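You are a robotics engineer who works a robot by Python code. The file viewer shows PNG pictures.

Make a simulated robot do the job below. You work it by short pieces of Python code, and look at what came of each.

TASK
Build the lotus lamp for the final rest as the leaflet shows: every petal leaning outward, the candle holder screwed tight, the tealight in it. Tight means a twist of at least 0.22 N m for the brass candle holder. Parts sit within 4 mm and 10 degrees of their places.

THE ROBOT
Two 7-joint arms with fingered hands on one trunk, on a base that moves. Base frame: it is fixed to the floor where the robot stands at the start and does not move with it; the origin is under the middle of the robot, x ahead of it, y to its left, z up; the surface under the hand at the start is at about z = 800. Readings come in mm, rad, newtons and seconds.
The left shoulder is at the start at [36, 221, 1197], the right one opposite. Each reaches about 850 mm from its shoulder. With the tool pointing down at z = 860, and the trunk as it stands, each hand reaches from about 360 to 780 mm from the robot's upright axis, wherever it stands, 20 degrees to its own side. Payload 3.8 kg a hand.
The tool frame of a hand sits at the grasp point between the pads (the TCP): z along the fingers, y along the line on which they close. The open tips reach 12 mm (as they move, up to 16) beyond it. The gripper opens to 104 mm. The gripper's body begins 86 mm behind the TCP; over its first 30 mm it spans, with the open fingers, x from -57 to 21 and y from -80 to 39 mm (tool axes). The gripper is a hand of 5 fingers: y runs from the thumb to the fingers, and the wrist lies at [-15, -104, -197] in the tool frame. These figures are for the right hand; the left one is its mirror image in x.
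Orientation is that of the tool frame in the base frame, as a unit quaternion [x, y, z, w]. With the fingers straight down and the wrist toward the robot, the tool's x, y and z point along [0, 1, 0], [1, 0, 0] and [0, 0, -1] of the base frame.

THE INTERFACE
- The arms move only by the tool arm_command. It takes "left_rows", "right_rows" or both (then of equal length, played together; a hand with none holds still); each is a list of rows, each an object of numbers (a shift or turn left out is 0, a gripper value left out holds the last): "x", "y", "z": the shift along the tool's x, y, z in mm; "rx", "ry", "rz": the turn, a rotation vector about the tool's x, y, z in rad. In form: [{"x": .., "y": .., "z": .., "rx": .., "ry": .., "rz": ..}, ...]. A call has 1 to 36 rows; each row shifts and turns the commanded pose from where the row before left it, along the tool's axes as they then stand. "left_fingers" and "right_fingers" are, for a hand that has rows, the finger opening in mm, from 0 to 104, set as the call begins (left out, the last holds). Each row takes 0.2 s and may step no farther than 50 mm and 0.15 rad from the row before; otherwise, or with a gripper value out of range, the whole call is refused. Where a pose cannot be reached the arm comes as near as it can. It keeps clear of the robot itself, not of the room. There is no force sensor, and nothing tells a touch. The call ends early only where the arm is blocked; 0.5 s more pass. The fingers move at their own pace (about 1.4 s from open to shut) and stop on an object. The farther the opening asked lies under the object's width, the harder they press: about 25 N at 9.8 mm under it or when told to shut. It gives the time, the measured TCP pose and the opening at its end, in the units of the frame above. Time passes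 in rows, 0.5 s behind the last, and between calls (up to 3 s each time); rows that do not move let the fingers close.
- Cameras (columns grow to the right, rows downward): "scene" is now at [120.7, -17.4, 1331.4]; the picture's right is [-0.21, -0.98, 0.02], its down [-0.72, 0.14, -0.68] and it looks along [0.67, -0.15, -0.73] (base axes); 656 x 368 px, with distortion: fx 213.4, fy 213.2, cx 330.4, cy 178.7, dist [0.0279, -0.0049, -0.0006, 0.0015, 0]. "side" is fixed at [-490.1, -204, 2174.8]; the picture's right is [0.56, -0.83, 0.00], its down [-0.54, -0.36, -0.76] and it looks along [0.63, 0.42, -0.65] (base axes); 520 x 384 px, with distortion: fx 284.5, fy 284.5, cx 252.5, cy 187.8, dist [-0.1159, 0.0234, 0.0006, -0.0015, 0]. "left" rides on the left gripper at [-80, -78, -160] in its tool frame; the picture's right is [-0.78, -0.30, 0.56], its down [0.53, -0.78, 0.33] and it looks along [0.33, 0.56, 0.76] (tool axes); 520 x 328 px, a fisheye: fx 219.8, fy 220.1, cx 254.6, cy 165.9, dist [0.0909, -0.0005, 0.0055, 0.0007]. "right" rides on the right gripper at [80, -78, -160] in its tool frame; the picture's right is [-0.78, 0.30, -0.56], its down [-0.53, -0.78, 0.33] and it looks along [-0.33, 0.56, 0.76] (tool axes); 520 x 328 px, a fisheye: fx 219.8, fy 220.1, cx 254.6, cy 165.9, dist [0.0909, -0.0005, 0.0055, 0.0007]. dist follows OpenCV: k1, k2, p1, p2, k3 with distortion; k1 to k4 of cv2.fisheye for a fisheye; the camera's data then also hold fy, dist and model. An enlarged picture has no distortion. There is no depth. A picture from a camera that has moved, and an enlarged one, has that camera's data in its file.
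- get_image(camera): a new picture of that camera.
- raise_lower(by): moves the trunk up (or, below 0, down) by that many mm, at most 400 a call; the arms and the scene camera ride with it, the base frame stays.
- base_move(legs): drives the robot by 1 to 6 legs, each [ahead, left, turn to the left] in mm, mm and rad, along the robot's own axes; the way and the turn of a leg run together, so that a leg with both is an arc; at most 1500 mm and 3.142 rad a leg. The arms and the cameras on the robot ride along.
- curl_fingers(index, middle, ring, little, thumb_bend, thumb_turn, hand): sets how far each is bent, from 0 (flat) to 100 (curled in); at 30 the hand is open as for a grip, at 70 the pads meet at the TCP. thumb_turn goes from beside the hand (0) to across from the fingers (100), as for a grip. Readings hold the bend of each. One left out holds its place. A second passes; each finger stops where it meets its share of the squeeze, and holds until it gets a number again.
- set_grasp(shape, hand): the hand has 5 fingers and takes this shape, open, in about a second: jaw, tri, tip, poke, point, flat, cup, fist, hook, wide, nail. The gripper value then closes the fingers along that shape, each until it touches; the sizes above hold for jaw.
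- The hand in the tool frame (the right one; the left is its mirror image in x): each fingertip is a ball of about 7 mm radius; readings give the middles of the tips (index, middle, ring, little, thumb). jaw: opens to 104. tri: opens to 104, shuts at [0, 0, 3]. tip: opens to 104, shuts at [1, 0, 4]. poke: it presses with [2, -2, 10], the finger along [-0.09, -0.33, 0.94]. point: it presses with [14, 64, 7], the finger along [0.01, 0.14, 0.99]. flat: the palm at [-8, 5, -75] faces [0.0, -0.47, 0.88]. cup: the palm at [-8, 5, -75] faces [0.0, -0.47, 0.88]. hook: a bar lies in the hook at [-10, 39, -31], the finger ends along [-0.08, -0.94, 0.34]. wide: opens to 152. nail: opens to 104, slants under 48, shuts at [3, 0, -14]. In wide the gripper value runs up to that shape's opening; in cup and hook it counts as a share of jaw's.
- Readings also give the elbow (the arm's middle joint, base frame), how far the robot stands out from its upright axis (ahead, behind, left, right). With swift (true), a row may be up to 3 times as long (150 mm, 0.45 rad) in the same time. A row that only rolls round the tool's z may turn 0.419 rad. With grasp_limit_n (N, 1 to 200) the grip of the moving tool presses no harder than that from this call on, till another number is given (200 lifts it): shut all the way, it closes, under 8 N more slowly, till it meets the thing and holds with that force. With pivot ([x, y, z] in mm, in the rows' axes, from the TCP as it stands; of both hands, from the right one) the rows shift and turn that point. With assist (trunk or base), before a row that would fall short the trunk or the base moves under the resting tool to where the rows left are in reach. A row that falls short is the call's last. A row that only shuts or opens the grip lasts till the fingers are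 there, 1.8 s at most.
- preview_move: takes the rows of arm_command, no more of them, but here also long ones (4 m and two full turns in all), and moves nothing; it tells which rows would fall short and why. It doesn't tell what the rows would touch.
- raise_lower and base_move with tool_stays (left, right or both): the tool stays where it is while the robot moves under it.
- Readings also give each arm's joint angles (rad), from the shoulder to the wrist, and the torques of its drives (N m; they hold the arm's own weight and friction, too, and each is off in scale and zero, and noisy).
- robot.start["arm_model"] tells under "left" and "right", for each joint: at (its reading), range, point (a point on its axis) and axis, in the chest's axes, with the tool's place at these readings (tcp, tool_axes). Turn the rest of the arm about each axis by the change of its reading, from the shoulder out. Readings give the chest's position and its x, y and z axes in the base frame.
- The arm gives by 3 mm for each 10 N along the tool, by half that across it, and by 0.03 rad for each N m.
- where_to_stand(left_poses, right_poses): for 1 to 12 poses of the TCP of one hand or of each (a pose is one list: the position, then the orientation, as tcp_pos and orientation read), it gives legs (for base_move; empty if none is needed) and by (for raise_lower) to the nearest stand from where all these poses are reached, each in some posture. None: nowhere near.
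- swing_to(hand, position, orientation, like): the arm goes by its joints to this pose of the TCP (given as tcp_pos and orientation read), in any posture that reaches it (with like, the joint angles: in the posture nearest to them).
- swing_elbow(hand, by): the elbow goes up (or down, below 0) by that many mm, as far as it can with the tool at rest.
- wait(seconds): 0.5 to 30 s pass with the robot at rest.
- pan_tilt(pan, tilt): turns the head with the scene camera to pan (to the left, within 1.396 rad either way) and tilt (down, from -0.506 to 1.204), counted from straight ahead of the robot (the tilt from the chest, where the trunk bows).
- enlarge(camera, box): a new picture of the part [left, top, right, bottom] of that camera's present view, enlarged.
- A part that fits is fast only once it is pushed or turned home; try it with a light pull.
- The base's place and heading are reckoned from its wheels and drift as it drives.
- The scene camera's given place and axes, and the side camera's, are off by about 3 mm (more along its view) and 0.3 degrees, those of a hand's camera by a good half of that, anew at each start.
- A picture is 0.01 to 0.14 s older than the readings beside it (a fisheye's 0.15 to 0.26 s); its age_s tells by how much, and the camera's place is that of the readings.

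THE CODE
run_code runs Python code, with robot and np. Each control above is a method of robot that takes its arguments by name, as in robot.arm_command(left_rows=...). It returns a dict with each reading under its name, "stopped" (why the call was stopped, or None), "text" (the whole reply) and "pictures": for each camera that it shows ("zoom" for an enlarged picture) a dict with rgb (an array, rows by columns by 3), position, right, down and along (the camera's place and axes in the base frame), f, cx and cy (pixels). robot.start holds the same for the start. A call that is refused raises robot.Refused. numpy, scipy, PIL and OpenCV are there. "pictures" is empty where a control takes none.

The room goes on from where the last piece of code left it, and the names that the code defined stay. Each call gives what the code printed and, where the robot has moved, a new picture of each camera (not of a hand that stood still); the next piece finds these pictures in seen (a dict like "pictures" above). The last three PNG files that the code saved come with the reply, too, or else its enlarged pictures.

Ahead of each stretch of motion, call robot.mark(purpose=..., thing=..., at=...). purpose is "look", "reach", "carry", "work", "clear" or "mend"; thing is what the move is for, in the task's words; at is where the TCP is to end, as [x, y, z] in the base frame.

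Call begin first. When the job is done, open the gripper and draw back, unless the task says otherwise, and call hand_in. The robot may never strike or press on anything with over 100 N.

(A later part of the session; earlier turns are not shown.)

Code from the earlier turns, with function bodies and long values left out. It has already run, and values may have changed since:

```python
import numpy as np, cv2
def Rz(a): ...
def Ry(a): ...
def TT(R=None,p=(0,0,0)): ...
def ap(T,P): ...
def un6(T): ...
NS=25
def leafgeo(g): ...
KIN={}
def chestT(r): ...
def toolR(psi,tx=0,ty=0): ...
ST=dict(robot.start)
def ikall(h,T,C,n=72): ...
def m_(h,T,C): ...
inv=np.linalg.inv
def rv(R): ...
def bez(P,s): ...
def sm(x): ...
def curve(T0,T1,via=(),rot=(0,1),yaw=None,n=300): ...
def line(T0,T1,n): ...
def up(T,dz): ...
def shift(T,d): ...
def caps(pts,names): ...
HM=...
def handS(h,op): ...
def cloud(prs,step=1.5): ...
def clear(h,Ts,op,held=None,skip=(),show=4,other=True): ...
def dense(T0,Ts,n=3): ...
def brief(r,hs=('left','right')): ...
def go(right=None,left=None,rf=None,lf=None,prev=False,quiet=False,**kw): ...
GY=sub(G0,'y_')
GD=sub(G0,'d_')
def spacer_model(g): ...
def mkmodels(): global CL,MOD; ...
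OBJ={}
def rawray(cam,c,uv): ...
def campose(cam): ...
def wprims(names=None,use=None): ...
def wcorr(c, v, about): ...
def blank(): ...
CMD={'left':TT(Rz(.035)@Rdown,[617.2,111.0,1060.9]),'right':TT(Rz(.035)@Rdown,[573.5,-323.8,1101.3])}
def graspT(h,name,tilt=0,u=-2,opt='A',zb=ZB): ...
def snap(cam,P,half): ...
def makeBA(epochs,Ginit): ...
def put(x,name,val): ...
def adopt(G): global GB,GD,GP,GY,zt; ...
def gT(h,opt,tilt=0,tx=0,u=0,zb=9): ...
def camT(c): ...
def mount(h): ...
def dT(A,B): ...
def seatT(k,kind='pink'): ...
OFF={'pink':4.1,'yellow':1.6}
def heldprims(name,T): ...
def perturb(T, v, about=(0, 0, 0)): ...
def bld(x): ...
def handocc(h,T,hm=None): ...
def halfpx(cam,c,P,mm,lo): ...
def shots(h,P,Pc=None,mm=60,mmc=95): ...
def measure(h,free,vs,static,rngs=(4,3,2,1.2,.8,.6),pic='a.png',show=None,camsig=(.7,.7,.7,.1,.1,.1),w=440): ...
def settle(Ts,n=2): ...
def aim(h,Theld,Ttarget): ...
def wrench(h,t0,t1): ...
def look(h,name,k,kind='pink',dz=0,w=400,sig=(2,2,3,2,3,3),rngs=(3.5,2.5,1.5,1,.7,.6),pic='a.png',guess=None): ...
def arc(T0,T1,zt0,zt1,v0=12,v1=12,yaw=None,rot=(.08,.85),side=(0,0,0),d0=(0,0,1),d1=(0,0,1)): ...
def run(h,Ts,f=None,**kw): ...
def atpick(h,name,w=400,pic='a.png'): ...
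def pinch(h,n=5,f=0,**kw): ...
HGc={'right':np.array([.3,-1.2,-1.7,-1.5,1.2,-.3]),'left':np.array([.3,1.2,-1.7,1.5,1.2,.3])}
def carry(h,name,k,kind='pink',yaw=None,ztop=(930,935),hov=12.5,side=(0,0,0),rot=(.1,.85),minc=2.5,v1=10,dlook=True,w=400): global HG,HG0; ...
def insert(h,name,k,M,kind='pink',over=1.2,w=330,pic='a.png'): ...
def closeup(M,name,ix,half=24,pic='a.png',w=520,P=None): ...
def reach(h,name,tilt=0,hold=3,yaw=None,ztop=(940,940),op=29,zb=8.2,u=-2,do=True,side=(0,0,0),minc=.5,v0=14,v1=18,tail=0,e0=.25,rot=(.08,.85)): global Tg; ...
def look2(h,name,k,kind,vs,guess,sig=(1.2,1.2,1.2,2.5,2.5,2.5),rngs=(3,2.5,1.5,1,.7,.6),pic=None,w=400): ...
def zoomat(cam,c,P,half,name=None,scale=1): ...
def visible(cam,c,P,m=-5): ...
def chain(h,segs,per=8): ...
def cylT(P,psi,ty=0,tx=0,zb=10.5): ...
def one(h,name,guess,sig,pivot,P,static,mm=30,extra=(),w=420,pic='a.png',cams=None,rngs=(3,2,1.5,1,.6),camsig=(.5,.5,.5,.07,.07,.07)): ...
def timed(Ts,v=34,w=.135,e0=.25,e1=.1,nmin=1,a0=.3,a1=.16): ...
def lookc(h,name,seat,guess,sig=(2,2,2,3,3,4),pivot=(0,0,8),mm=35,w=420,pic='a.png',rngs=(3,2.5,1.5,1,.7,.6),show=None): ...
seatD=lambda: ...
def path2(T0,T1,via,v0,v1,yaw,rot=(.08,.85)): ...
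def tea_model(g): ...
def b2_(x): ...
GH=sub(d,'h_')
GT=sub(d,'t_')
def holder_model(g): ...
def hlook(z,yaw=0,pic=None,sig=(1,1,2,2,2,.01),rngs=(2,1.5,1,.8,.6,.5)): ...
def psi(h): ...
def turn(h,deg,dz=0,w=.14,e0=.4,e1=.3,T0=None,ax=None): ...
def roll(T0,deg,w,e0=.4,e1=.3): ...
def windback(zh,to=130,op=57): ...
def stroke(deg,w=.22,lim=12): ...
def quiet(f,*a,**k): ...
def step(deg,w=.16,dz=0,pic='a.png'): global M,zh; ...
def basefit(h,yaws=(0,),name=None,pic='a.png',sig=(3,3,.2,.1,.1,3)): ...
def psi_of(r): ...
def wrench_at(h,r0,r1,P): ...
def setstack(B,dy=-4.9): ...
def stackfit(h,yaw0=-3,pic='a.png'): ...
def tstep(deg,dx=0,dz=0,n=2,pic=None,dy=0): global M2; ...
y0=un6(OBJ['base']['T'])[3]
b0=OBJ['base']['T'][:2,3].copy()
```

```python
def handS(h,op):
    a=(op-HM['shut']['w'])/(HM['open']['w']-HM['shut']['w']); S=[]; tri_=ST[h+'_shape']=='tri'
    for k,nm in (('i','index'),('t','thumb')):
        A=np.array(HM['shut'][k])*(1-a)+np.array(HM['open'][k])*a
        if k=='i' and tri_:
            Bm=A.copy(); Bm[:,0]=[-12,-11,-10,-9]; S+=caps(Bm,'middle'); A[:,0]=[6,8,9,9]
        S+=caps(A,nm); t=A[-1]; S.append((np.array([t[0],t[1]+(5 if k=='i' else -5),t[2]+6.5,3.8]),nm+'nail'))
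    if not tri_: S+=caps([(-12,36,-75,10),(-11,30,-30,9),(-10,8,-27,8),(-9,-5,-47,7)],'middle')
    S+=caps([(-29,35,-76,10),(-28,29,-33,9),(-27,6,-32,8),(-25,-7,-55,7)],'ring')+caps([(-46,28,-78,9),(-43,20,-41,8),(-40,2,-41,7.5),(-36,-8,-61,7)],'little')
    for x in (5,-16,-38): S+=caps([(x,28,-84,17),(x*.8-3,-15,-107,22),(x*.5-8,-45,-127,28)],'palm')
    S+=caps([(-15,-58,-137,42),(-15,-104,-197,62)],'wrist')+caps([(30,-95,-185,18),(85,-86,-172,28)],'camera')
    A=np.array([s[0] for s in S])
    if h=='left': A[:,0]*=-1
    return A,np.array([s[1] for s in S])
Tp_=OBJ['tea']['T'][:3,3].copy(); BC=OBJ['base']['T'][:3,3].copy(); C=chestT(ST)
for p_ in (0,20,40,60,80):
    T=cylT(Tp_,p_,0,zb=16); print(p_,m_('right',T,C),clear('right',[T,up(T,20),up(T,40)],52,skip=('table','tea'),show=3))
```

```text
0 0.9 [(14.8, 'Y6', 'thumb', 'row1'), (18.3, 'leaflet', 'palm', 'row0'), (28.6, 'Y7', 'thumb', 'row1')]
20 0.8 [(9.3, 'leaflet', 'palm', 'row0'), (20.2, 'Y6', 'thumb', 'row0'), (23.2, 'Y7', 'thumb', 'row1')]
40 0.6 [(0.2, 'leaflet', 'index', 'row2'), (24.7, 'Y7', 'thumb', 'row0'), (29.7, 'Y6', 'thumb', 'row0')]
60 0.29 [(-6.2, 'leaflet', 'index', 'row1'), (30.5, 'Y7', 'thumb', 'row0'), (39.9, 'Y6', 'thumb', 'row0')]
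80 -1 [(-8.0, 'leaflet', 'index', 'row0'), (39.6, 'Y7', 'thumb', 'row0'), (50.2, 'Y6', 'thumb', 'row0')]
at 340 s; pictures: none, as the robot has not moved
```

```python
CMD['right']=shift(CMD['right'],[.9,.2,.4])
c0=CMD['right']; c1=up(c0,32); Tg=shift(cylT(Tp_,4,0,zb=16),[-.5,0,0]); P_=Tg[:3,3]
p0=[up(c0,2)]*3+[up(c0,8),up(c0,20),c1]
pr=timed(path2(c1,Tg,[[550,110,975],[555,-120,985],[640,-380,990],[P_[0],P_[1]-20,965]],4,32,4-psi('right')),e0=.3); cl=clear('right',dense(c1,pr),52,show=6); print(len(pr),cl)
if run('right',p0+pr,prev=True) and cl[0][0]>3:
    robot.mark(purpose='clear',thing='brass candle holder',at=c1[:3,3].round().tolist()); run('right',p0,60,quiet=True)
    robot.mark(purpose='reach',thing='tealight',at=Tg[:3,3].round().tolist()); r=run('right',settle(pr,2),52); print(r['right_fingertips'])
    M=one('right','tea',OBJ['tea']['T'],[1.5,1.5,.1,.1,.1,.01],(0,0,9),Tp_+[0,0,10],['Y5','Y6','Y7'],mm=50,cams=('right','scene'),w=400,camsig=(1,1,1,.1,.1,.1)); print(un6(M['tea']),dT(M['tcp'],CMD['right']),'in tool',ap(inv(M['tcp']),ap(M['tea'],[0,0,0])))
```

```text
22 [(5.5, 'table', 'indexnail', 'row65'), (8.1, 'tea', 'thumb', 'row64'), (14.9, 'Y6', 'thumb', 'row65'), (16.4, 'leaflet', 'palm', 'row64'), (17.5, 'holder', 'middle', 'row0'), (26.3, 'Y7', 'thumbnail', 'row51')]
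preview 28 rows: every row is in reach
t 346.7 stopped None
 right [724.4, -287.9, 829.4] op 51.7 q [ 1.52  0.87 -1.87  1.34  1.13 -0.59  0.7 ] elbow [ 342. -427. 1161.] ["right joints allow a turn about the tool's z of: [1.745, -0.175]"]
  right off by [ 0.31  2.65 -0.07] [ 0.17 -0.16  0.46]
[[9.1, 33.3, 3.1], [-9.0, 33.6, 2.7], [-24.7, -7.4, -56.3], [-35.8, -8.9, -62.1], [-0.1, -33.8, 3.3]]
  tea d [ 0.24 -0.2  -0.02  0.    0.   -0.  ] sd [0.17 0.14 0.1  0.1  0.1  0.01]
  n 405 mad 0.10 cam {'right': [1.4, -1.0, -0.1, 0.0, 0.0, -0.0], 'scene': [0.2, 0.2, 0.5, 0.0, 0.0, -0.0]}
[ 724.832 -290.752  810.242   -0.       0.004    0.003] [ 2.63  1.87  0.93  0.18 -0.32  0.54] in tool [-1.968 -2.168 20.134]
at 347 s; pictures: scene, right, side, a.png
```

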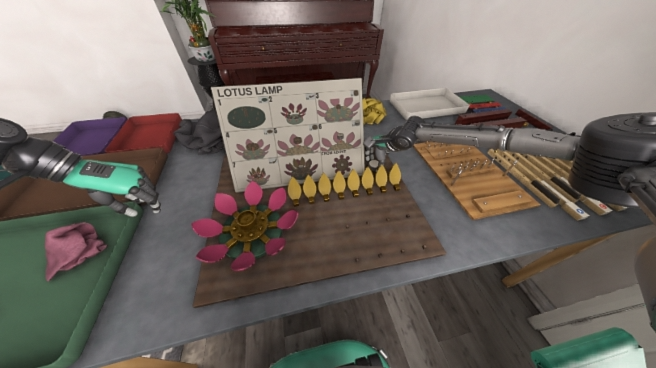

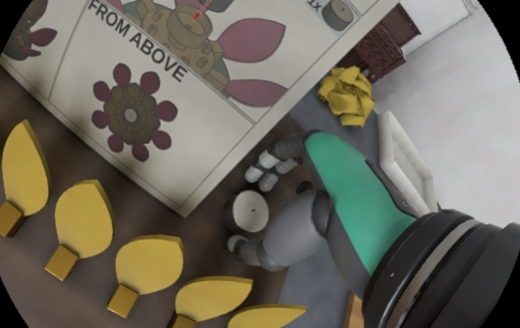

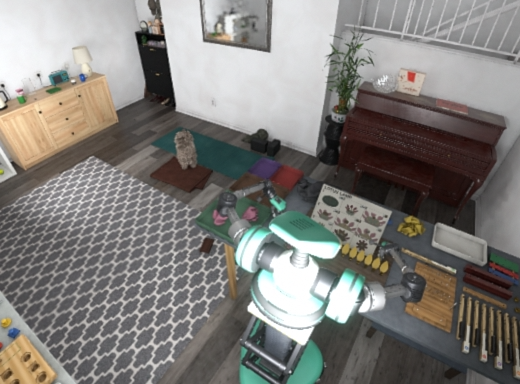

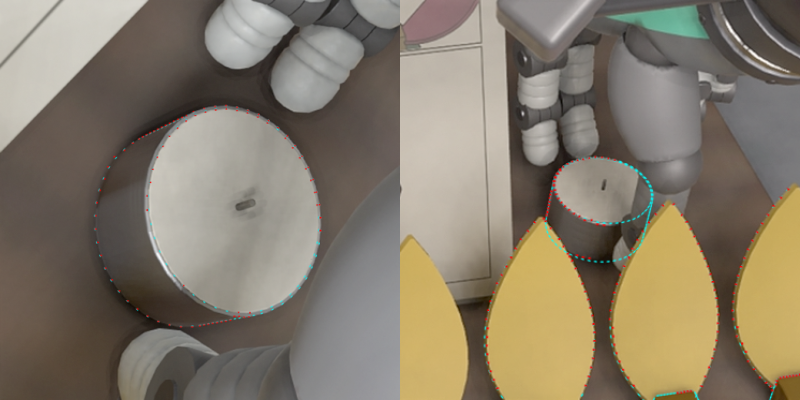

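```python
import inspect
import types
L=[]
for k,v in list(globals().items()):
    if isinstance(v,types.FunctionType):
        try: src=inspect.getsource(v); has=True
        except Exception as e: has=False
        L.append('%s%s%s'%(k,inspect.signature(v),'' if has else ' *'))
print('\n'.join(L))
```

```text
save(p, name)
zoom(cam, box, name=None, scale=1)
least_squares(fun, x0, jac='2-point', bounds=(-inf, inf), method='trf', ftol=1e-08, xtol=1e-08, gtol=1e-08, x_scale=None, loss='linear', f_scale=1.0, diff_step=None, tr_solver=None, tr_options=None, jac_sparsity=None, max_nfev=None, verbose=0, args=(), kwargs=None, callback=None, workers=None)
camR(c) *
proj(c, P) *
ray(c, uv)
onz(c, uv, z)
tri(obs)
h(p)
rawproj(cam, c, P)
zoomat(cam, c, P, half, name=None, scale=1)
mont(zs, name, cols=3, w=440)
rect(z, ctr, half, res=0.25, U=(0, -1, 0), V=(-1, 0, 0))
gam(im, g=0.6)
grid(im, ctr, half, res, step=10)
gaussian_filter1d(input, sigma, axis=-1, order=0, output=None, mode='reflect', cval=0.0, truncate=4.0, *, radius=None)
corr(c, d) *
depth(c, P) *
Rz(a) *
Rx(a) *
Ry(a) *
TT(R=None, p=(0, 0, 0)) *
ap(T, P) *
pose6(v) *
un6(T) *
sq(hx, hy, z, cx=0) *
ring(r, z, n=48) *
prim(V, cls, r=0.0, kind='cvx', name='', use=True, step=1.5) *
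xf(T, prs, **kw) *
leafgeo(g) *
petal(g, cls) *
peg(w, h, wt, c) *
tris(p) *
samples(c, p) *
occluded(C, P, T, eps=0.8) *
sg(x) *
classes(c) *
match(c, prs, rng_mm, trs=None, thr=0.02) *
resid(c, prs, ms) *
fit(build, views, x0, sig, rngs=(3, 2, 1.2, 0.8, 0.6), prior=None, w=4.0, verbose=False, nfev=8) *
draw(c, prs, ms=None, scale=1.0, g=0.7) *
fromrect(u, v)
tri2(a, b)
sub(d, pre)
base_model(g)
disc_model(g)
world0(d)
build0(x)
setp(name, val, sig, idx=None)
rotm(ax, a)
chestT(r)
fk(h, q, C)
cz(z)
up(T, dz) *
panel(u, v, half, cam, res)
pr_(x, P)
rs(x)
ik(h, T, q0, C, it=60, center=0.0)
margin(h, q)
toolR(psi, tx=0, ty=0)
best(h, T, C, n=6)
upd(r)
tcp(h)
onx(z, uv, x)
drawballs(z, c, P, r=7, col=(255, 0, 0), im=None)
gripR(h, opt, tilt=0, tx=0)
pegT(th, r, z)
gT(h, opt, tilt=0, tx=0, u=0, zb=9)
m_(h, T, C)
rotv(ax, a)
sp1(ax, u, v)
dav(R, a1, a2, a3)
ikall(h, T, C, n=72)
bestq(h, T, C, br=-1)
leafgrip(s_, beta)
rv(R) *
torows(T0, Ts) *
bez(P, s) *
sm(x) *
curve(T0, T1, via=(), rot=(0, 1), yaw=None, n=300) *
timed(Ts, v=34, w=0.135, e0=0.25, e1=0.1, nmin=1, a0=0.3, a1=0.16)
line(T0, T1, n) *
shift(T, d) *
caps(pts, names) *
handS(h, op)
cloud(prs, step=1.5) *
clear(h, Ts, op, held=None, skip=(), show=4, other=True) *
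dense(T0, Ts, n=3) *
brief(r, hs=('left', 'right')) *
go(right=None, left=None, rf=None, lf=None, prev=False, quiet=False, **kw) *
spacer_model(g)
holder_model(g)
tea_model(g)
mkmodels()
b2_(x)
rawray(cam, c, uv)
campose(cam)
wprims(names=None, use=None)
wcorr(c, v, about)
blank()
graspT(h, name, tilt=0, u=-2, opt='A', zb=8.5)
snap(cam, P, half)
makeBA(epochs, Ginit)
bld(x)
put(x, name, val)
adopt(G)
camT(c)
mount(h)
dT(A, B)
seatT(k, kind='pink')
heldprims(name, T)
perturb(T, v, about=(0, 0, 0))
handocc(h, T, hm=None) *
visible(cam, c, P, m=-5)
halfpx(cam, c, P, mm, lo) *
shots(h, P, Pc=None, mm=60, mmc=95) *
measure(h, free, vs, static, rngs=(4, 3, 2, 1.2, 0.8, 0.6), pic='a.png', show=None, camsig=(0.7, 0.7, 0.7, 0.1, 0.1, 0.1), w=440) *
settle(Ts, n=2)
aim(h, Theld, Ttarget)
wrench(h, t0, t1)
look(h, name, k, kind='pink', dz=0, w=400, sig=(2, 2, 3, 2, 3, 3), rngs=(3.5, 2.5, 1.5, 1, 0.7, 0.6), pic='a.png', guess=None)
arc(T0, T1, zt0, zt1, v0=12, v1=12, yaw=None, rot=(0.08, 0.85), side=(0, 0, 0), d0=(0, 0, 1), d1=(0, 0, 1))
run(h, Ts, f=None, **kw)
reach(h, name, tilt=0, hold=3, yaw=None, ztop=(940, 940), op=29, zb=8.2, u=-2, do=True, side=(0, 0, 0), minc=0.5, v0=14, v1=18, tail=0, e0=0.25, rot=(0.08, 0.85))
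atpick(h, name, w=400, pic='a.png')
pinch(h, n=5, f=0, **kw)
carry(h, name, k, kind='pink', yaw=None, ztop=(930, 935), hov=12.5, side=(0, 0, 0), rot=(0.1, 0.85), minc=2.5, v1=10, dlook=True, w=400)
insert(h, name, k, M, kind='pink', over=1.2, w=330, pic='a.png')
closeup(M, name, ix, half=24, pic='a.png', w=520, P=None)
look2(h, name, k, kind, vs, guess, sig=(1.2, 1.2, 1.2, 2.5, 2.5, 2.5), rngs=(3, 2.5, 1.5, 1, 0.7, 0.6), pic=None, w=400)
chain(h, segs, per=8)
cylT(P, psi, ty=0, tx=0, zb=10.5)
psi(h)
one(h, name, guess, sig, pivot, P, static, mm=30, extra=(), w=420, pic='a.png', cams=None, rngs=(3, 2, 1.5, 1, 0.6), camsig=(0.5, 0.5, 0.5, 0.07, 0.07, 0.07))
lookc(h, name, seat, guess, sig=(2, 2, 2, 3, 3, 4), pivot=(0, 0, 8), mm=35, w=420, pic='a.png', rngs=(3, 2.5, 1.5, 1, 0.7, 0.6), show=None)
seatD()
path2(T0, T1, via, v0, v1, yaw, rot=(0.08, 0.85))
hlook(z, yaw=0, pic=None, sig=(1, 1, 2, 2, 2, 0.01), rngs=(2, 1.5, 1, 0.8, 0.6, 0.5))
turn(h, deg, dz=0, w=0.14, e0=0.4, e1=0.3, T0=None, ax=None)
roll(T0, deg, w, e0=0.4, e1=0.3)
windback(zh, to=130, op=57)
stroke(deg, w=0.22, lim=12)
quiet(f, *a, **k)
step(deg, w=0.16, dz=0, pic='a.png')
basefit(h, yaws=(0,), name=None, pic='a.png', sig=(3, 3, 0.2, 0.1, 0.1, 3))
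psi_of(r)
wrench_at(h, r0, r1, P)
stackfit(h, yaw0=-3, pic='a.png')
tstep(deg, dx=0, dz=0, n=2, pic=None, dy=0)
setstack(B, dy=-4.9)
at 347 s; pictures: none, as the robot has not moved
```

```python
print({k:(o['m'],un6(o['T']).round(1).tolist(),o.get('on')) for k,o in OBJ.items()})
print(ST['right_fingertips'],ST['right_opening'],un6(CMD['right']), CMD['right'].round(3))
```

```text
{'P0': ('pink', [593.1, 155.4, 826.2, 40.2, 0.0, 0.2], True), 'Y0': ('yellow', [618.7, -5.9, 810.3, -0.2, 0.0, 0.0], None), 'P1': ('pink', [554.1, 175.5, 826.3, 85.2, -0.1, 0.2], True), 'Y1': ('yellow', [618.4, -51.9, 810.3, -0.4, 0.0, 0.0], None), 'P2': ('pink', [586.3, 74.7, 826.0, -49.8, 0.2, -0.0], True), 'Y2': ('yellow', [618.1, -98.0, 810.3, -0.4, 0.0, 0.0], None), 'P3': ('pink', [606.4, 113.6, 826.0, -4.8, 0.2, 0.1], True), 'Y3': ('yellow', [617.8, -143.9, 810.3, -0.6, 0.0, 0.0], None), 'P4': ('pink', [492.3, 123.3, 826.4, 175.2, -0.2, -0.1], True), 'Y4': ('yellow', [617.5, -189.9, 810.3, -0.7, 0.0, 0.0], None), 'P5': ('pink', [512.4, 162.2, 826.4, 130.2, -0.2, 0.0], True), 'Y5': ('yellow', [617.2, -236.1, 810.3, -0.4, 0.0, 0.0], None), 'P6': ('pink', [505.6, 81.5, 826.3, -139.8, -0.0, -0.2], True), 'Y6': ('yellow', [616.9, -282.1, 810.3, -0.3, 0.0, 0.0], None), 'P7': ('pink', [544.5, 61.4, 826.1, -94.8, 0.1, -0.2], True), 'Y7': ('yellow', [616.6, -328.2, 810.3, -0.1, 0.0, 0.0], None), 'base': ('base', [549.3, 118.5, 826.2, -4.8, 0.2, 0.1], None), 'disc': ('disc', [548.9, 118.5, 842.6, -10.7, 0.1, -0.1], True), 'leaflet': ('leaflet', [768.8, -37.4, 945.7, -90.4, 0.0, 60.7], None), 'spacer': ('spacer', [549.3, 118.5, 826.2, -4.8, 0.2, 0.1], True), 'holder': ('holder', [548.8, 118.5, 860.9, -4.5, 0.1, 0.2], True), 'tea': ('tea', [724.6, -290.5, 810.3, 0.0, 0.0, 0.0], None)}
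[[9.1, 33.3, 3.1], [-9.0, 33.6, 2.7], [-24.7, -7.4, -56.3], [-35.8, -8.9, -62.1], [-0.1, -33.8, 3.3]] 51.7 [ 724.094 -290.548  829.466   94.       0.     180.   ] [[  -0.07     0.998    0.     724.094]
 [   0.998    0.07     0.    -290.548]
 [   0.       0.      -1.     829.466]
 [   0.       0.       0.       1.   ]]
at 347 s; pictures: none, as the robot has not moved
```

```python
OBJ['tea']['T']=M['tea'].copy(); print(un6(M['tea']).round(2))
Tg=shift(CMD['right'],[-1.5,-2.0,-0.6])
robot.mark(purpose='reach',thing='tealight',at=Tg[:3,3].round().tolist())
r=run('right',line(CMD['right'],Tg,2),quiet=True)
r=pinch('right',4,0,grasp_limit_n=8); print(r['right_fingertips'])
st=[n for n in ('Y5','Y6','Y7')]
M=one('right','tea',OBJ['tea']['T'],[1,1,.2,.5,.5,.01],(0,0,10),ap(OBJ['tea']['T'],[0,0,10]),st,mm=35)
print('tea',un6(M['tea']).round(2),'tcp-cmd',dT(M['tcp'],CMD['right']),'in tool',ap(inv(M['tcp']),M['tea'][:3,3]).round(2))
```

```text
[ 724.83 -290.75  810.24   -0.      0.      0.  ]
 pinch None 30.8 [9.6, 21.9, 3.7] [-0.6, -25.0, 3.0]
[[9.6, 21.9, 3.7], [-8.0, 21.8, 4.3], [-25.5, -7.2, -60.3], [-36.1, -6.9, -67.2], [-0.6, -25.0, 3.0]]
  tea d [-0.6  -0.26  0.08 -0.01 -0.17 -0.  ] sd [0.18 0.2  0.13 0.27 0.36 0.01]
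  n 525 mad 0.12 cam {'left': [-0.4, -0.1, -0.3, 0.1, -0.1, -0.1], 'right': [-0.5, 0.4, -0.4, -0.0, -0.0, 0.0], 'scene': [0.1, 0.0, 0.3, 0.0, 0.0, -0.0]}
tea [ 724.27 -291.01  810.32   -0.     -0.16   -0.01] tcp-cmd [ 1.34  2.59  1.01  0.37 -0.25  0.46] in tool [-1.2   0.15 19.55]
at 349 s; pictures: scene, right, side, a.png
```

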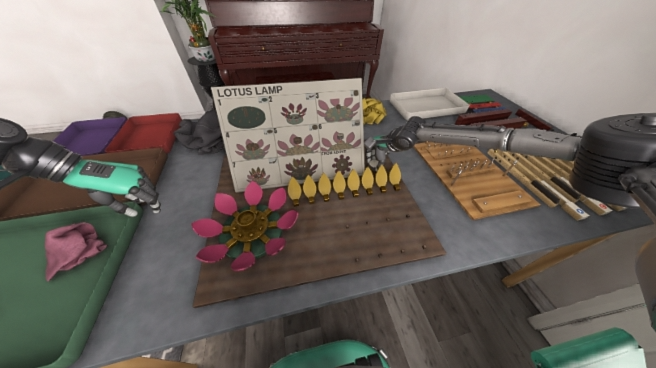

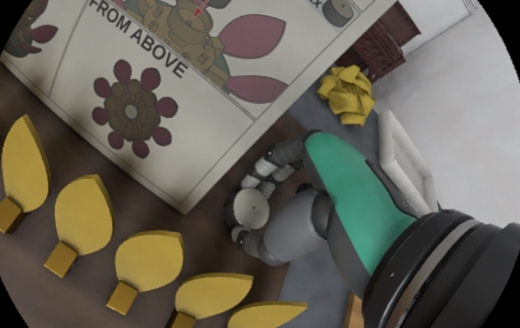

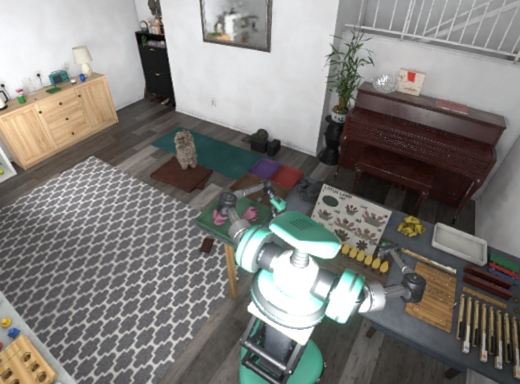

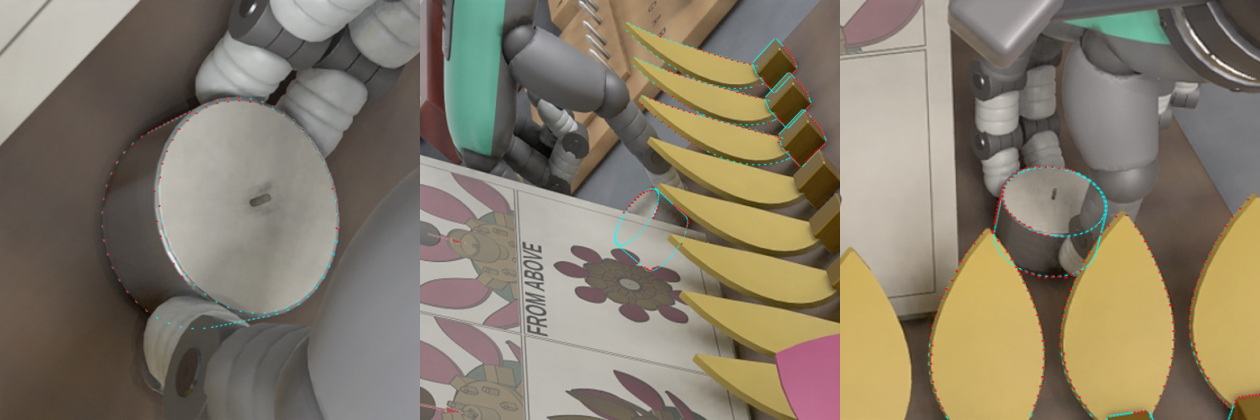

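```python
OBJ['tea']['T']=M['tea'].copy()
HG0=inv(CMD['right'])@OBJ['tea']['T']; print(HG0.round(2))
C=chestT(ST); seatTea=lambda: OBJ['holder']['T']@TT(None,[0,0,GH['fl']])
print(GH,GT)
for p in range(-10,130,15):
    T=TT(toolR(p),ap(seatTea(),[0,0,20])); print(p,m_('right',T,C),m_('right',up(T,60),C))
print(np.round(ST['right_joint angles'],2))
```

```text
[[-0.07  1.    0.    1.42]
 [ 1.    0.07 -0.    1.78]
 [-0.    0.   -1.   18.54]
 [ 0.    0.    0.    1.  ]]
{'R': np.float64(22.455225108566275), 'H': np.float64(18.0537686234543), 'ri': np.float64(20.123700084081573), 'fl': 8.0, 'hr': 3.4} {'R': np.float64(19.00809045613508), 'H': np.float64(19.919384917088056)}
-10 0.43 0.43
5 0.54 0.54
20 0.63 0.63
35 0.69 0.7
50 0.73 0.74
65 0.74 0.76
80 0.72 0.74
95 0.67 0.69
110 0.59 0.61
125 0.48 0.51
[ 1.52  0.87 -1.87  1.34  1.13 -0.59  0.7 ]
at 349 s; pictures: none, as the robot has not moved
```

```python
import copy
print(GY); print(GD); print(OFF, HGc)
def virt(ks,tea=True):
    o=copy.deepcopy(OBJ)
    for n in list(o):
        if o[n]['m']=='yellow' and not o[n].get('on'): del o[n]
    for k in ks: o['V%d'%k]=dict(m='yellow',T=seatT(k,'yellow'))
    if tea: o['tea']['T']=seatTea()
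    return o
def vclear(o,h,Ts,op,shape='tip',**kw):
    global OBJ
    sv=OBJ; sh=ST[h+'_shape']; OBJ=o; ST[h+'_shape']=shape
    try: return clear(h,Ts,op,other=False,**kw)
    finally: OBJ=sv; ST[h+'_shape']=sh
o=virt(range(8))
for opt,tilts in (('A',(10,15,20,25,30)),('B',(-25,-15,-5))):
  for tilt in tilts:
    for u in (0,3,5):
        T=seatT(0,'yellow')@gT('right',opt,tilt,0,u,10.8)
        cl=vclear(o,'right',[T],19,show=40,skip=('table',))
        cl=[c for c in cl if not (c[1]=='V0' and c[2] in('index','thumb','indexnail','thumbnail'))][:5]
        print(opt,tilt,u,[(c[0],c[1],c[2]) for c in cl])
```

```text
{'fl': 18.9, 'fw': 14.9, 'fh': 13.9, 'u0': np.float64(8.863929682750252), 'z0': np.float64(8.623852290005035), 'L': np.float64(74.56493817415094), 'a0': np.float64(41.804477103630546), 'a1': np.float64(38.24126508058771), 't': np.float64(2.7541422532805746), 'w': array([ 7.544, 15.733, 19.296, 18.678, 14.824,  8.994,  0.783])}
{'R': np.float64(45.92255487786478), 'H': np.float64(4.561271291563525), 'pw': 6.85, 'ph': 8.9, 'pt': np.float64(4.598115469951105), 'pc': 2.1, 'pr': np.float64(35.03856388400436), 'hr': np.float64(11.890593122763462), 'hh': np.float64(18.896612077590838), 'hw': np.float64(10.600083891814334)}
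{'pink': 4.2, 'yellow': 1.6} {'right': array([-0.8,  0.3, -0.5, -1.2,  1.5,  0. ]), 'left': array([-1. ,  0.3, -0.6,  2. ,  2. ,  0. ])}
A 10 0 [(-4.2, 'V7', 'thumb'), (-3.7, 'V1', 'index'), (-0.6, 'V0', 'little'), (0.1, 'disc', 'indexnail'), (7.4, 'P0', 'indexnail')]
A 10 3 [(-3.2, 'V0', 'little'), (-2.7, 'V1', 'index'), (-2.3, 'V7', 'thumb'), (0.2, 'disc', 'indexnail'), (7.0, 'P0', 'indexnail')]
A 10 5 [(-4.8, 'V0', 'little'), (-1.9, 'V1', 'index'), (-1.9, 'V7', 'thumb'), (0.9, 'disc', 'indexnail'), (7.1, 'P0', 'indexnail')]
A 15 0 [(-4.5, 'V7', 'thumb'), (-4.0, 'V1', 'index'), (0.3, 'disc', 'indexnail'), (7.4, 'P0', 'indexnail'), (9.0, 'P3', 'thumbnail')]
A 15 3 [(-3.0, 'V1', 'index'), (-2.6, 'V7', 'thumb'), (0.5, 'disc', 'indexnail'), (1.7, 'V0', 'little'), (7.2, 'P0', 'indexnail')]
A 15 5 [(-2.3, 'V1', 'index'), (-2.1, 'V7', 'thumb'), (-0.0, 'V0', 'little'), (1.4, 'disc', 'indexnail'), (7.2, 'P0', 'indexnail')]
A 20 0 [(-4.8, 'V7', 'thumb'), (-4.2, 'V1', 'index'), (0.4, 'disc', 'indexnail'), (7.4, 'P0', 'indexnail'), (8.6, 'tea', 'middle')]
A 20 3 [(-3.3, 'V1', 'index'), (-2.9, 'V7', 'thumb'), (0.8, 'disc', 'indexnail'), (7.4, 'P0', 'indexnail'), (8.6, 'P3', 'thumbnail')]
A 20 5 [(-2.7, 'V1', 'index'), (-2.6, 'V7', 'thumb'), (1.8, 'disc', 'indexnail'), (7.4, 'P0', 'indexnail'), (8.5, 'P3', 'thumbnail')]
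A 25 0 [(-5.2, 'V7', 'thumb'), (-4.4, 'V1', 'index'), (0.7, 'disc', 'indexnail'), (5.5, 'tea', 'middle'), (7.6, 'P0', 'indexnail')]
A 25 3 [(-3.8, 'V1', 'index'), (-3.4, 'V7', 'thumb'), (1.3, 'disc', 'indexnail'), (7.6, 'P0', 'indexnail'), (8.0, 'tea', 'middle')]
A 25 5 [(-3.1, 'V1', 'index'), (-3.0, 'V7', 'thumb'), (2.3, 'disc', 'indexnail'), (7.6, 'P0', 'indexnail'), (8.7, 'P3', 'thumbnail')]
A 30 0 [(-5.5, 'V7', 'thumb'), (-4.6, 'V1', 'index'), (1.0, 'disc', 'indexnail'), (2.4, 'tea', 'middle'), (5.5, 'holder', 'middle')]
A 30 3 [(-4.4, 'V1', 'index'), (-3.9, 'V7', 'thumb'), (1.8, 'disc', 'indexnail'), (4.7, 'tea', 'middle'), (7.6, 'holder', 'middle')]
A 30 5 [(-3.5, 'V1', 'index'), (-3.4, 'V7', 'thumb'), (2.8, 'disc', 'indexnail'), (6.4, 'tea', 'middle'), (7.9, 'P0', 'indexnail')]
B -25 0 [(-4.3, 'V7', 'index'), (-4.1, 'V1', 'thumb'), (0.7, 'disc', 'indexnail'), (7.3, 'tea', 'ring'), (9.4, 'P0', 'thumbnail')]
B -25 3 [(-6.1, 'V7', 'index'), (-5.7, 'V1', 'thumb'), (0.7, 'disc', 'indexnail'), (8.8, 'P0', 'thumbnail'), (8.9, 'P3', 'indexnail')]
B -25 5 [(-7.3, 'V7', 'index'), (-6.9, 'V1', 'thumb'), (0.7, 'disc', 'indexnail'), (8.3, 'P3', 'indexnail'), (8.5, 'P0', 'thumbnail')]
B -15 0 [(-2.8, 'V1', 'thumb'), (-2.5, 'V7', 'index'), (0.3, 'disc', 'indexnail'), (2.3, 'tea', 'ring'), (8.8, 'P0', 'thumbnail')]
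B -15 3 [(-3.6, 'V1', 'thumb'), (-3.2, 'V7', 'index'), (0.3, 'disc', 'indexnail'), (3.1, 'tea', 'ring'), (8.1, 'P3', 'indexnail')]
B -15 5 [(-4.6, 'V1', 'thumb'), (-4.2, 'V7', 'index'), (0.3, 'disc', 'indexnail'), (4.1, 'tea', 'ring'), (7.6, 'P3', 'indexnail')]
B -5 0 [(-3.3, 'V1', 'thumb'), (-2.6, 'V7', 'index'), (-1.4, 'tea', 'ring'), (0.0, 'disc', 'indexnail'), (4.8, 'holder', 'middle')]
B -5 3 [(-2.3, 'V7', 'index'), (-2.1, 'V1', 'thumb'), (-1.4, 'tea', 'ring'), (0.0, 'disc', 'indexnail'), (6.9, 'holder', 'middle')]
B -5 5 [(-3.1, 'V1', 'thumb'), (-3.1, 'V7', 'index'), (-1.4, 'tea', 'ring'), (0.3, 'disc', 'indexnail'), (7.3, 'P3', 'indexnail')]
at 349 s; pictures: none, as the robot has not moved
```

```python
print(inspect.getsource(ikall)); 
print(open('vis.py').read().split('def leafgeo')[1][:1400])
u_,z_,a_,w_=leafgeo(GY); print(np.c_[u_,z_,np.degrees(a_) if a_.max()<4 else a_,w_][::3].round(1), NS)
print(KIN['right']['rg'], chestT(ST).round(2))
```

```text
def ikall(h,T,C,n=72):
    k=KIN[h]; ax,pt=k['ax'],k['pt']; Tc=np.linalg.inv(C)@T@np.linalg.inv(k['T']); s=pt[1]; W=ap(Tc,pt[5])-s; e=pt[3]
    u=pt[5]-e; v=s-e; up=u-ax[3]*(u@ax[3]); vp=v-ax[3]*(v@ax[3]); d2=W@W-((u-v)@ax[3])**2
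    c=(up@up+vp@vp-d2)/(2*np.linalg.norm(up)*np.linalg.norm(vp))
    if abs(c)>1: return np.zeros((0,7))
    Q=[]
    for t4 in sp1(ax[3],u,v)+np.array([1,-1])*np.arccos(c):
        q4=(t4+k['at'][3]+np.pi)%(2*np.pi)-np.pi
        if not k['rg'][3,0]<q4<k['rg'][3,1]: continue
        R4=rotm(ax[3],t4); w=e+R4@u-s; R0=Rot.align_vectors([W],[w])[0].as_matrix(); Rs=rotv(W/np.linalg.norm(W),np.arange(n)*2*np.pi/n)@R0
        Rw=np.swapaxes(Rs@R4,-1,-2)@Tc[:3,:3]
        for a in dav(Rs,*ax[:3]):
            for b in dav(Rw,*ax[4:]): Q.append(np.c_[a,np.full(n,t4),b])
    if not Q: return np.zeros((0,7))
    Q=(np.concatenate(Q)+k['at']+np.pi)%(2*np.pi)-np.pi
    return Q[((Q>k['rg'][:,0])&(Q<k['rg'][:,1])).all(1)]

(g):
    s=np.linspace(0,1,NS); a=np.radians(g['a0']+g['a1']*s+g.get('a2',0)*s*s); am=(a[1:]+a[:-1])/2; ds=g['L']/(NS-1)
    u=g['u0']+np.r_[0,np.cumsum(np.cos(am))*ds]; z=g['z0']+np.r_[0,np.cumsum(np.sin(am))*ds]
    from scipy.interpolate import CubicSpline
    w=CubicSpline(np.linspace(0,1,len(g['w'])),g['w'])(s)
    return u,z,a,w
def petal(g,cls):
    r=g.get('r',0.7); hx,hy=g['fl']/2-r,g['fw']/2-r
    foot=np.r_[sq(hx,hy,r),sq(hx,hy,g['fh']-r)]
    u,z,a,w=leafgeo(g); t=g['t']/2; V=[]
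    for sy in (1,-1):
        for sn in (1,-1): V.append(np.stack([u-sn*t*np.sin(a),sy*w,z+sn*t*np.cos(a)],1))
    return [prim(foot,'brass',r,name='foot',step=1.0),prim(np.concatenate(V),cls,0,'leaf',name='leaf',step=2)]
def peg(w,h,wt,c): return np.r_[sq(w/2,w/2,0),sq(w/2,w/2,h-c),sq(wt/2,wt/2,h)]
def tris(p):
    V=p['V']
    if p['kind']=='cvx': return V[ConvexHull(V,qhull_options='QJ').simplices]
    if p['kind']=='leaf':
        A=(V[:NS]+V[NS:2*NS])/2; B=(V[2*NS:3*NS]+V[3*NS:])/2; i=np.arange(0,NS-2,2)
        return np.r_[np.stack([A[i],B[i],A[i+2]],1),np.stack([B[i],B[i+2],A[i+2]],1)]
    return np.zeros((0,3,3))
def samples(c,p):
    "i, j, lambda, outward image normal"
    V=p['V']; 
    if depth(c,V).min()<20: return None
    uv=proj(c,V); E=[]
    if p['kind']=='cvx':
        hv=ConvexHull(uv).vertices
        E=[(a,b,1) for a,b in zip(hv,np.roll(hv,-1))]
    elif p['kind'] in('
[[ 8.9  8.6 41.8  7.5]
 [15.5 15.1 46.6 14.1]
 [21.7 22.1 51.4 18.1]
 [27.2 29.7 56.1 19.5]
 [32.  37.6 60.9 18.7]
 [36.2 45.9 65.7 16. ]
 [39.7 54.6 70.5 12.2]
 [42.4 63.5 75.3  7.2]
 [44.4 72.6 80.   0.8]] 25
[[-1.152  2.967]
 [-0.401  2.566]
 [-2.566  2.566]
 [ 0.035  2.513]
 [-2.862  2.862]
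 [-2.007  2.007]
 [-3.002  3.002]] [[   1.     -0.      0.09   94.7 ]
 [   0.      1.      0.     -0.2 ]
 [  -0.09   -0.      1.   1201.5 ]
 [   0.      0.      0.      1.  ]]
at 349 s; pictures: none, as the robot has not moved
```

```python
def leafT(s_,ty=0,dtx=0):
    u,z,a,w=leafgeo(GY); S=np.linspace(0,1,NS); p=np.array([np.interp(s_,S,u),0,np.interp(s_,S,z)]); b=90-np.degrees(np.interp(s_,S,a))
    R=Ry(b+dtx)@toolR(0)@Ry(ty); return TT(R,p-R[:,2]*3.2)
print(leafT(.6).round(2))
C=chestT(ST); tys=(-45,-30,-15,0,15,30,45)
for h_ in ('left','right'):
    print(h_,tys)
    for i in range(8): print(' pick Y%d'%i,[m_(h_,OBJ['Y%d'%i]['T']@leafT(.6,ty),C) for ty in tys])
    for k in range(8): print(' place %d (%.0f)'%(k,un6(seatT(k,'yellow'))[3]),[m_(h_,seatT(k,'yellow')@leafT(.6,ty),C) for ty in tys])
```

```text
[[ 0.    0.9  -0.43 36.79]
 [ 1.    0.    0.    0.  ]
 [ 0.   -0.43 -0.9  47.14]
 [ 0.    0.    0.    1.  ]]
left (-45, -30, -15, 0, 15, 30, 45)
 pick Y0 [0.91, 0.84, 0.74, 0.58, 0.4, 0.18, -1]
 pick Y1 [0.86, 0.75, 0.6, 0.42, 0.17, -1, -1]
 pick Y2 [0.74, 0.61, 0.45, 0.21, -1, -1, -1]
 pick Y3 [0.6, 0.46, 0.26, -1, -1, -1, -1]
 pick Y4 [0.45, 0.28, -1, -1, -1, -1, -1]
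 pick Y5 [0.27, -1, -1, -1, -1, -1, -1]
 pick Y6 [-1, -1, -1, -1, -1, -1, -1]
 pick Y7 [-1, -1, -1, -1, -1, -1, -1]
 place 0 (12) [0.77, 0.81, 0.88, 0.74, 0.63, 0.5, 0.41]
 place 1 (57) [0.32, 0.43, 0.58, 0.65, 0.5, 0.38, 0.25]
 place 2 (102) [0.23, 0.27, 0.09, 0.23, 0.49, 0.39, 0.26]
 place 3 (147) [0.34, 0.43, 0.43, 0.46, 0.15, 0.13, 0.36]
 place 4 (-168) [0.35, 0.47, 0.57, 0.52, 0.43, 0.4, 0.41]
 place 5 (-123) [0.33, 0.51, 0.64, 0.72, 0.5, 0.34, 0.24]
 place 6 (-78) [0.31, 0.63, 0.74, 0.81, 0.72, 0.55, 0.42]
 place 7 (-33) [0.75, 0.84, 0.86, 0.82, 0.73, 0.64, 0.55]
right (-45, -30, -15, 0, 15, 30, 45)
 pick Y0 [-1, 0.25, 0.44, 0.62, 0.77, 0.86, 0.92]
 pick Y1 [0.28, 0.44, 0.59, 0.75, 0.84, 0.91, 0.95]
 pick Y2 [0.42, 0.56, 0.68, 0.81, 0.88, 0.93, 0.95]
 pick Y3 [0.51, 0.58, 0.7, 0.82, 0.91, 0.92, 0.93]
 pick Y4 [0.51, 0.61, 0.72, 0.83, 0.9, 0.9, 0.88]
 pick Y5 [0.53, 0.64, 0.75, 0.84, 0.87, 0.84, 0.8]
 pick Y6 [0.57, 0.66, 0.77, 0.84, 0.82, 0.76, 0.69]
 pick Y7 [0.58, 0.67, 0.8, 0.81, 0.73, 0.64, 0.54]
 place 0 (12) [-1, -1, -1, 0.23, 0.41, 0.56, 0.69]
 place 1 (57) [0.04, 0.06, 0.07, 0.06, -1, -1, -1]
 place 2 (102) [0.42, 0.33, 0.24, 0.11, -1, -1, -1]
 place 3 (147) [0.65, 0.6, 0.44, 0.26, 0.02, -1, -1]
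 place 4 (-168) [0.35, 0.65, 0.6, 0.43, 0.25, 0.05, -1]
 place 5 (-123) [0.41, 0.26, 0.09, 0.29, 0.44, 0.32, 0.18]
 place 6 (-78) [-1, 0.21, 0.42, 0.38, 0.19, 0.22, 0.45]
 place 7 (-33) [-1, -1, 0.2, 0.46, 0.65, 0.79, 0.72]
at 349 s; pictures: none, as the robot has not moved
```

```python
o=virt(range(8))
def own(cl,n): return [(c[0],c[1],c[2]) for c in cl if not (c[1]==n and c[2] in('index','thumb','indexnail','thumbnail'))][:3]
for shape in ('tip','tri'):
  for s_ in (.6,.7):
    for ty in (-30,-15,0,15,30):
        T=seatT(0,'yellow')@leafT(s_,ty)
        cl=vclear(o,'right',[T],20,shape,show=60,skip=('table',))
        mine=[(c[0],c[2]) for c in cl if c[1]=='V0']
        T2=OBJ['Y5']['T']@leafT(s_,ty); cl2=vclear(OBJ,'right',[T2],20,shape,show=60,skip=('Y5','tea'))
        print(shape,s_,ty,[(c[0],c[1],c[2]) for c in cl if c[1]!='V0'][:2],'own',mine[:2],'| pick',[(c[0],c[1],c[2]) for c in cl2[:2]])
```

```text
tip 0.6 -30 [(23.3, 'P3', 'indexnail'), (26.3, 'V1', 'thumb')] own [(3.3, 'middle')] | pick [(12.7, 'leaflet', 'index'), (23.5, 'Y4', 'thumb')]
tip 0.6 -15 [(23.2, 'P3', 'indexnail'), (26.9, 'tea', 'thumbnail')] own [(2.1, 'middle')] | pick [(12.9, 'leaflet', 'index'), (22.2, 'Y6', 'little')]
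tip 0.6 0 [(23.4, 'P3', 'indexnail'), (26.8, 'tea', 'thumbnail')] own [(4.2, 'middle')] | pick [(8.4, 'Y6', 'little'), (13.1, 'leaflet', 'index')]
tip 0.6 15 [(20.0, 'V7', 'little'), (21.3, 'P3', 'ring')] own [(6.6, 'middle')] | pick [(-1.3, 'Y6', 'little'), (13.1, 'leaflet', 'index')]
tip 0.6 30 [(12.7, 'V7', 'little'), (15.5, 'P3', 'ring')] own [(8.6, 'middle')] | pick [(-6.0, 'Y6', 'ring'), (13.4, 'leaflet', 'index')]
tip 0.7 -30 [(27.4, 'P3', 'indexnail'), (30.1, 'V1', 'thumb')] own [(5.6, 'middle')] | pick [(15.6, 'leaflet', 'index'), (26.7, 'Y4', 'thumb')]
tip 0.7 -15 [(27.5, 'P3', 'indexnail'), (31.1, 'tea', 'thumbnail')] own [(4.9, 'middle')] | pick [(16.1, 'leaflet', 'index'), (26.3, 'Y6', 'ring')]
tip 0.7 0 [(27.8, 'P3', 'indexnail'), (31.0, 'tea', 'thumbnail')] own [(6.9, 'middle')] | pick [(15.0, 'Y6', 'little'), (16.4, 'leaflet', 'index')]
tip 0.7 15 [(23.8, 'V7', 'little'), (28.5, 'P3', 'indexnail')] own [(9.4, 'thumb')] | pick [(3.2, 'Y6', 'little'), (16.3, 'leaflet', 'index')]
tip 0.7 30 [(15.1, 'V7', 'little'), (22.2, 'P3', 'ring')] own [(9.4, 'thumb')] | pick [(-4.6, 'Y6', 'ring'), (16.0, 'leaflet', 'index')]
tri 0.6 -30 [(22.6, 'P3', 'indexnail'), (24.4, 'P0', 'index')] own [(9.3, 'ring')] | pick [(12.7, 'leaflet', 'index'), (19.2, 'Y4', 'index')]
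tri 0.6 -15 [(23.8, 'P3', 'middle'), (26.2, 'P0', 'indexnail')] own [(9.4, 'thumb')] | pick [(12.9, 'leaflet', 'index'), (18.7, 'Y4', 'index')]
tri 0.6 0 [(21.7, 'P3', 'middle'), (26.2, 'P0', 'indexnail')] own [(9.4, 'thumb')] | pick [(8.4, 'Y6', 'little'), (13.3, 'leaflet', 'index')]
tri 0.6 15 [(19.7, 'P3', 'middle'), (20.0, 'V7', 'little')] own [(9.4, 'thumb')] | pick [(-1.3, 'Y6', 'little'), (13.1, 'leaflet', 'index')]
tri 0.6 30 [(12.7, 'V7', 'little'), (15.5, 'P3', 'ring')] own [(9.4, 'thumb')] | pick [(-6.0, 'Y6', 'ring'), (13.5, 'leaflet', 'index')]
tri 0.7 -30 [(27.1, 'P3', 'indexnail'), (30.1, 'V1', 'thumb')] own [(9.4, 'thumb')] | pick [(15.2, 'leaflet', 'index'), (20.6, 'Y4', 'index')]
tri 0.7 -15 [(28.9, 'P3', 'indexnail'), (31.1, 'P0', 'indexnail')] own [(9.4, 'thumb')] | pick [(15.9, 'leaflet', 'index'), (20.2, 'Y4', 'index')]
tri 0.7 0 [(27.3, 'P3', 'middle'), (31.0, 'tea', 'thumbnail')] own [(9.4, 'thumb')] | pick [(15.0, 'Y6', 'little'), (16.3, 'leaflet', 'index')]
tri 0.7 15 [(23.8, 'V7', 'little'), (24.7, 'P3', 'middle')] own [(9.4, 'thumb')] | pick [(3.2, 'Y6', 'little'), (16.5, 'leaflet', 'index')]
tri 0.7 30 [(15.1, 'V7', 'little'), (22.1, 'P3', 'middle')] own [(9.4, 'thumb')] | pick [(-4.6, 'Y6', 'ring'), (16.5, 'leaflet', 'index')]
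at 349 s; pictures: none, as the robot has not moved
```

```python
c0=CMD['right']; HG=HG0.copy()
St=seatTea(); hov=15
# keep the tealight's own turn free: hand yaw ends at 15 deg
Rt=TT(Rz(11)@c0[:3,:3]); Th=Rt.copy(); Th[:3,3]=St[:3,3]+[0,0,hov]-Rt[:3,:3]@HG[:3,3]
x0,y0=c0[:2,3]
via=[[x0,y0,935],[x0-40,y0-10,975],[570,-290,975],[550,-60,965],[Th[0,3],Th[1,3],960]]
pr=[up(c0,3),up(c0,9)]+timed(path2(up(c0,9),Th,via,15,6,11),e0=.3,e1=.15)
print(len(pr),clear('right',dense(pr[1],pr[2:]),31,held=('tea',HG),show=6))
print(np.array([T[:3,3] for T in pr]).round(0)[::2].tolist())
run('right',settle(pr,2),prev=True)
```

```text
23 [(4.9, 'holder', 'held', 'row62'), (10.4, 'holder', 'indexnail', 'row62'), (12.3, 'table', 'held', 'row0'), (16.0, 'base', 'held', 'row62'), (16.6, 'Y6', 'thumb', 'row0'), (17.0, 'table', 'indexnail', 'row0')]
[[723.0, -293.0, 832.0], [723.0, -293.0, 848.0], [716.0, -293.0, 897.0], [674.0, -280.0, 945.0], [629.0, -235.0, 961.0], [598.0, -177.0, 965.0], [577.0, -114.0, 964.0], [563.0, -49.0, 959.0], [554.0, 17.0, 952.0], [549.0, 82.0, 937.0], [547.0, 115.0, 916.0], [547.0, 117.0, 902.0]]
preview 25 rows: every row is in reach
at 349 s; pictures: scene, side
```

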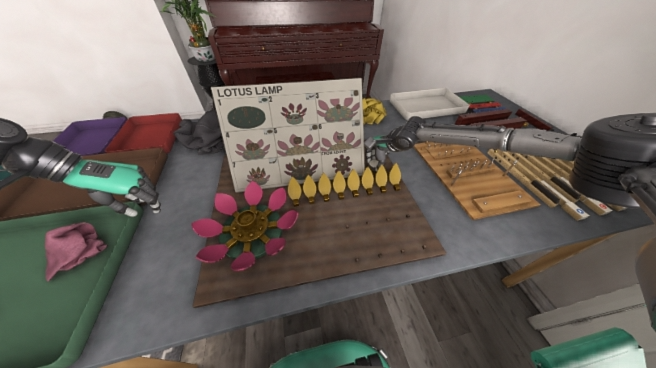

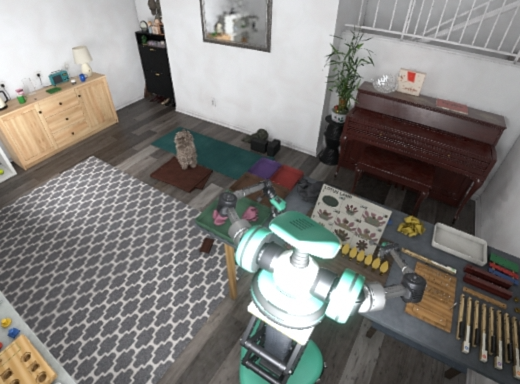

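```python
robot.mark(purpose='carry',thing='tealight',at=up(Th,-hov)[:3,3].round().tolist())
r=run('right',settle(pr,2)); print(r['right_fingertips'])
M=lookc('right','tea',seatTea(),CMD['right']@HG,sig=(2,2,2,3,3,.01),pivot=(0,0,16),mm=40)
print('tea vs holder',un6(inv(OBJ['holder']['T'])@M['tea']).round(2))
```

```text
t 354.4 stopped None
 right [546.0, 116.1, 903.4] op 30.4 q [ 1.62  0.18 -1.81  1.75  0.82 -1.24  1.52] elbow [ 423. -243. 1177.] ["right joints allow a turn about the tool's z of: [1.571, -2.618]"]
  right off by [-1.46 -0.5   0.98] [-0.02  0.16  0.11]
[[9.8, 20.9, 4.0], [-8.5, 22.3, 3.1], [-24.9, -3.9, -66.3], [-37.1, -4.7, -69.9], [-0.6, -25.0, 3.0]]
  tea d [-1.9  -1.03  0.41 -1.62  0.21 -0.  ] sd [0.17 0.14 0.12 0.21 0.31 0.01]
  base d [-0.09 -0.18 -0.02 -0.01 -0.    0.03] sd [0.15 0.11 0.09 0.02 0.03 0.05]
  n 4016 mad 0.16 cam {'left': [-0.7, 0.7, -1.4, 0.1, -0.1, -0.0], 'right': [0.2, 0.4, -0.5, 0.1, 0.0, 0.0], 'scene': [0.1, -0.4, -0.3, -0.0, 0.0, 0.0]}
  REL [-1.42 -1.72 15.44 15.42  0.01 -1.84] tcp-cmd [-0.03  1.01  0.57 -0.03 -0.02  0.19] base [549.21 118.28  -4.79]
tea vs holder [-1.42 -1.72 23.44 15.42  0.01 -1.84]
at 354 s; pictures: scene, right, side, a.png
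```

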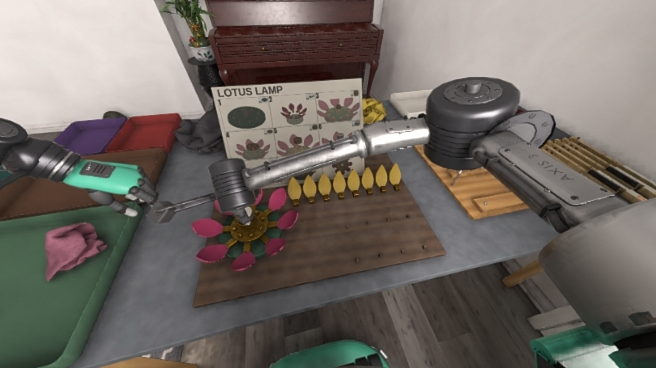

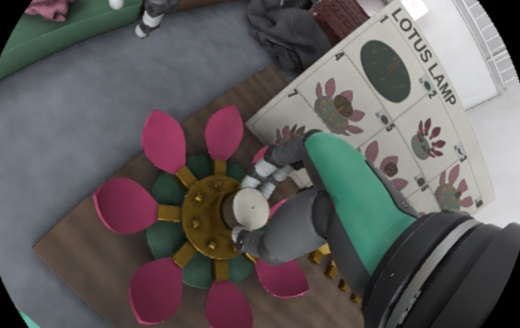

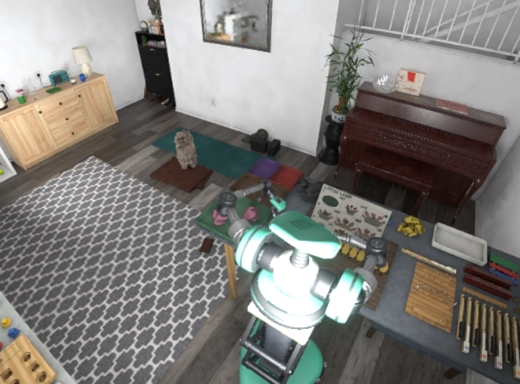

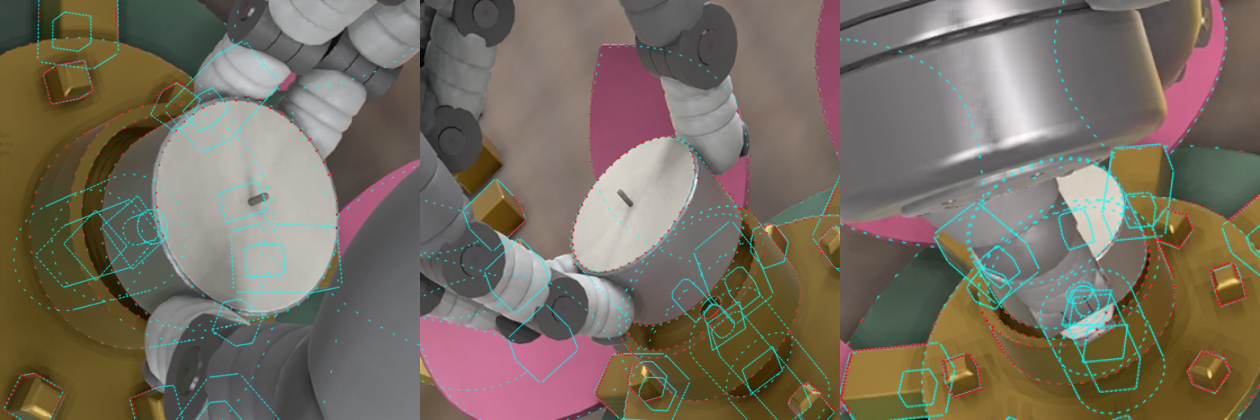

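```python
h='right'
St=seatTea()@TT(Rz(M['rel'][3])); A=aim(h,M['tea'],up(St,12.5)); B=up(A,-12.5)
robot.mark(purpose='carry',thing='tealight',at=B[:3,3].round().tolist())
r=run(h,settle(line(CMD[h],A,2)+[up(A,-2),up(A,-5),up(A,-8.5),up(A,-11.2),B],2),quiet=True); print(r['stopped'],r['right_fingertips'],r['right_opening'])
M=lookc('right','tea',seatTea(),St,sig=(1.5,1.5,2,2,2,.01),pivot=(0,0,16),mm=40)
print('tea vs holder',un6(inv(OBJ['holder']['T'])@M['tea']).round(2))
```

```text
None [[9.8, 20.9, 4.0], [-8.1, 21.3, 3.6], [-24.9, -3.9, -66.3], [-37.1, -4.7, -69.9], [0.0, -24.4, 2.9]] 30.2
  tea d [ 0.58  0.45  3.8  -2.12 -1.91  0.  ] sd [0.16 0.14 0.13 0.25 0.29 0.01]
  base d [-0.03  0.01 -0.06  0.   -0.01  0.03] sd [0.14 0.12 0.09 0.03 0.03 0.05]
  n 3702 mad 0.16 cam {'left': [-1.1, 0.6, -1.9, 0.1, -0.0, -0.0], 'right': [-0.3, -0.0, 0.4, 0.1, -0.0, -0.1], 'scene': [0.4, -0.5, -0.6, -0.0, 0.0, -0.0]}
  REL [ 1.15  0.14  3.88 15.42 -1.89 -2.12] tcp-cmd [ 0.98  1.33  4.45  0.12 -0.5   0.15] base [549.18 118.3   -4.76]
tea vs holder [ 1.15  0.14 11.88 15.42 -1.89 -2.12]
at 356 s; pictures: scene, right, side, a.png
```

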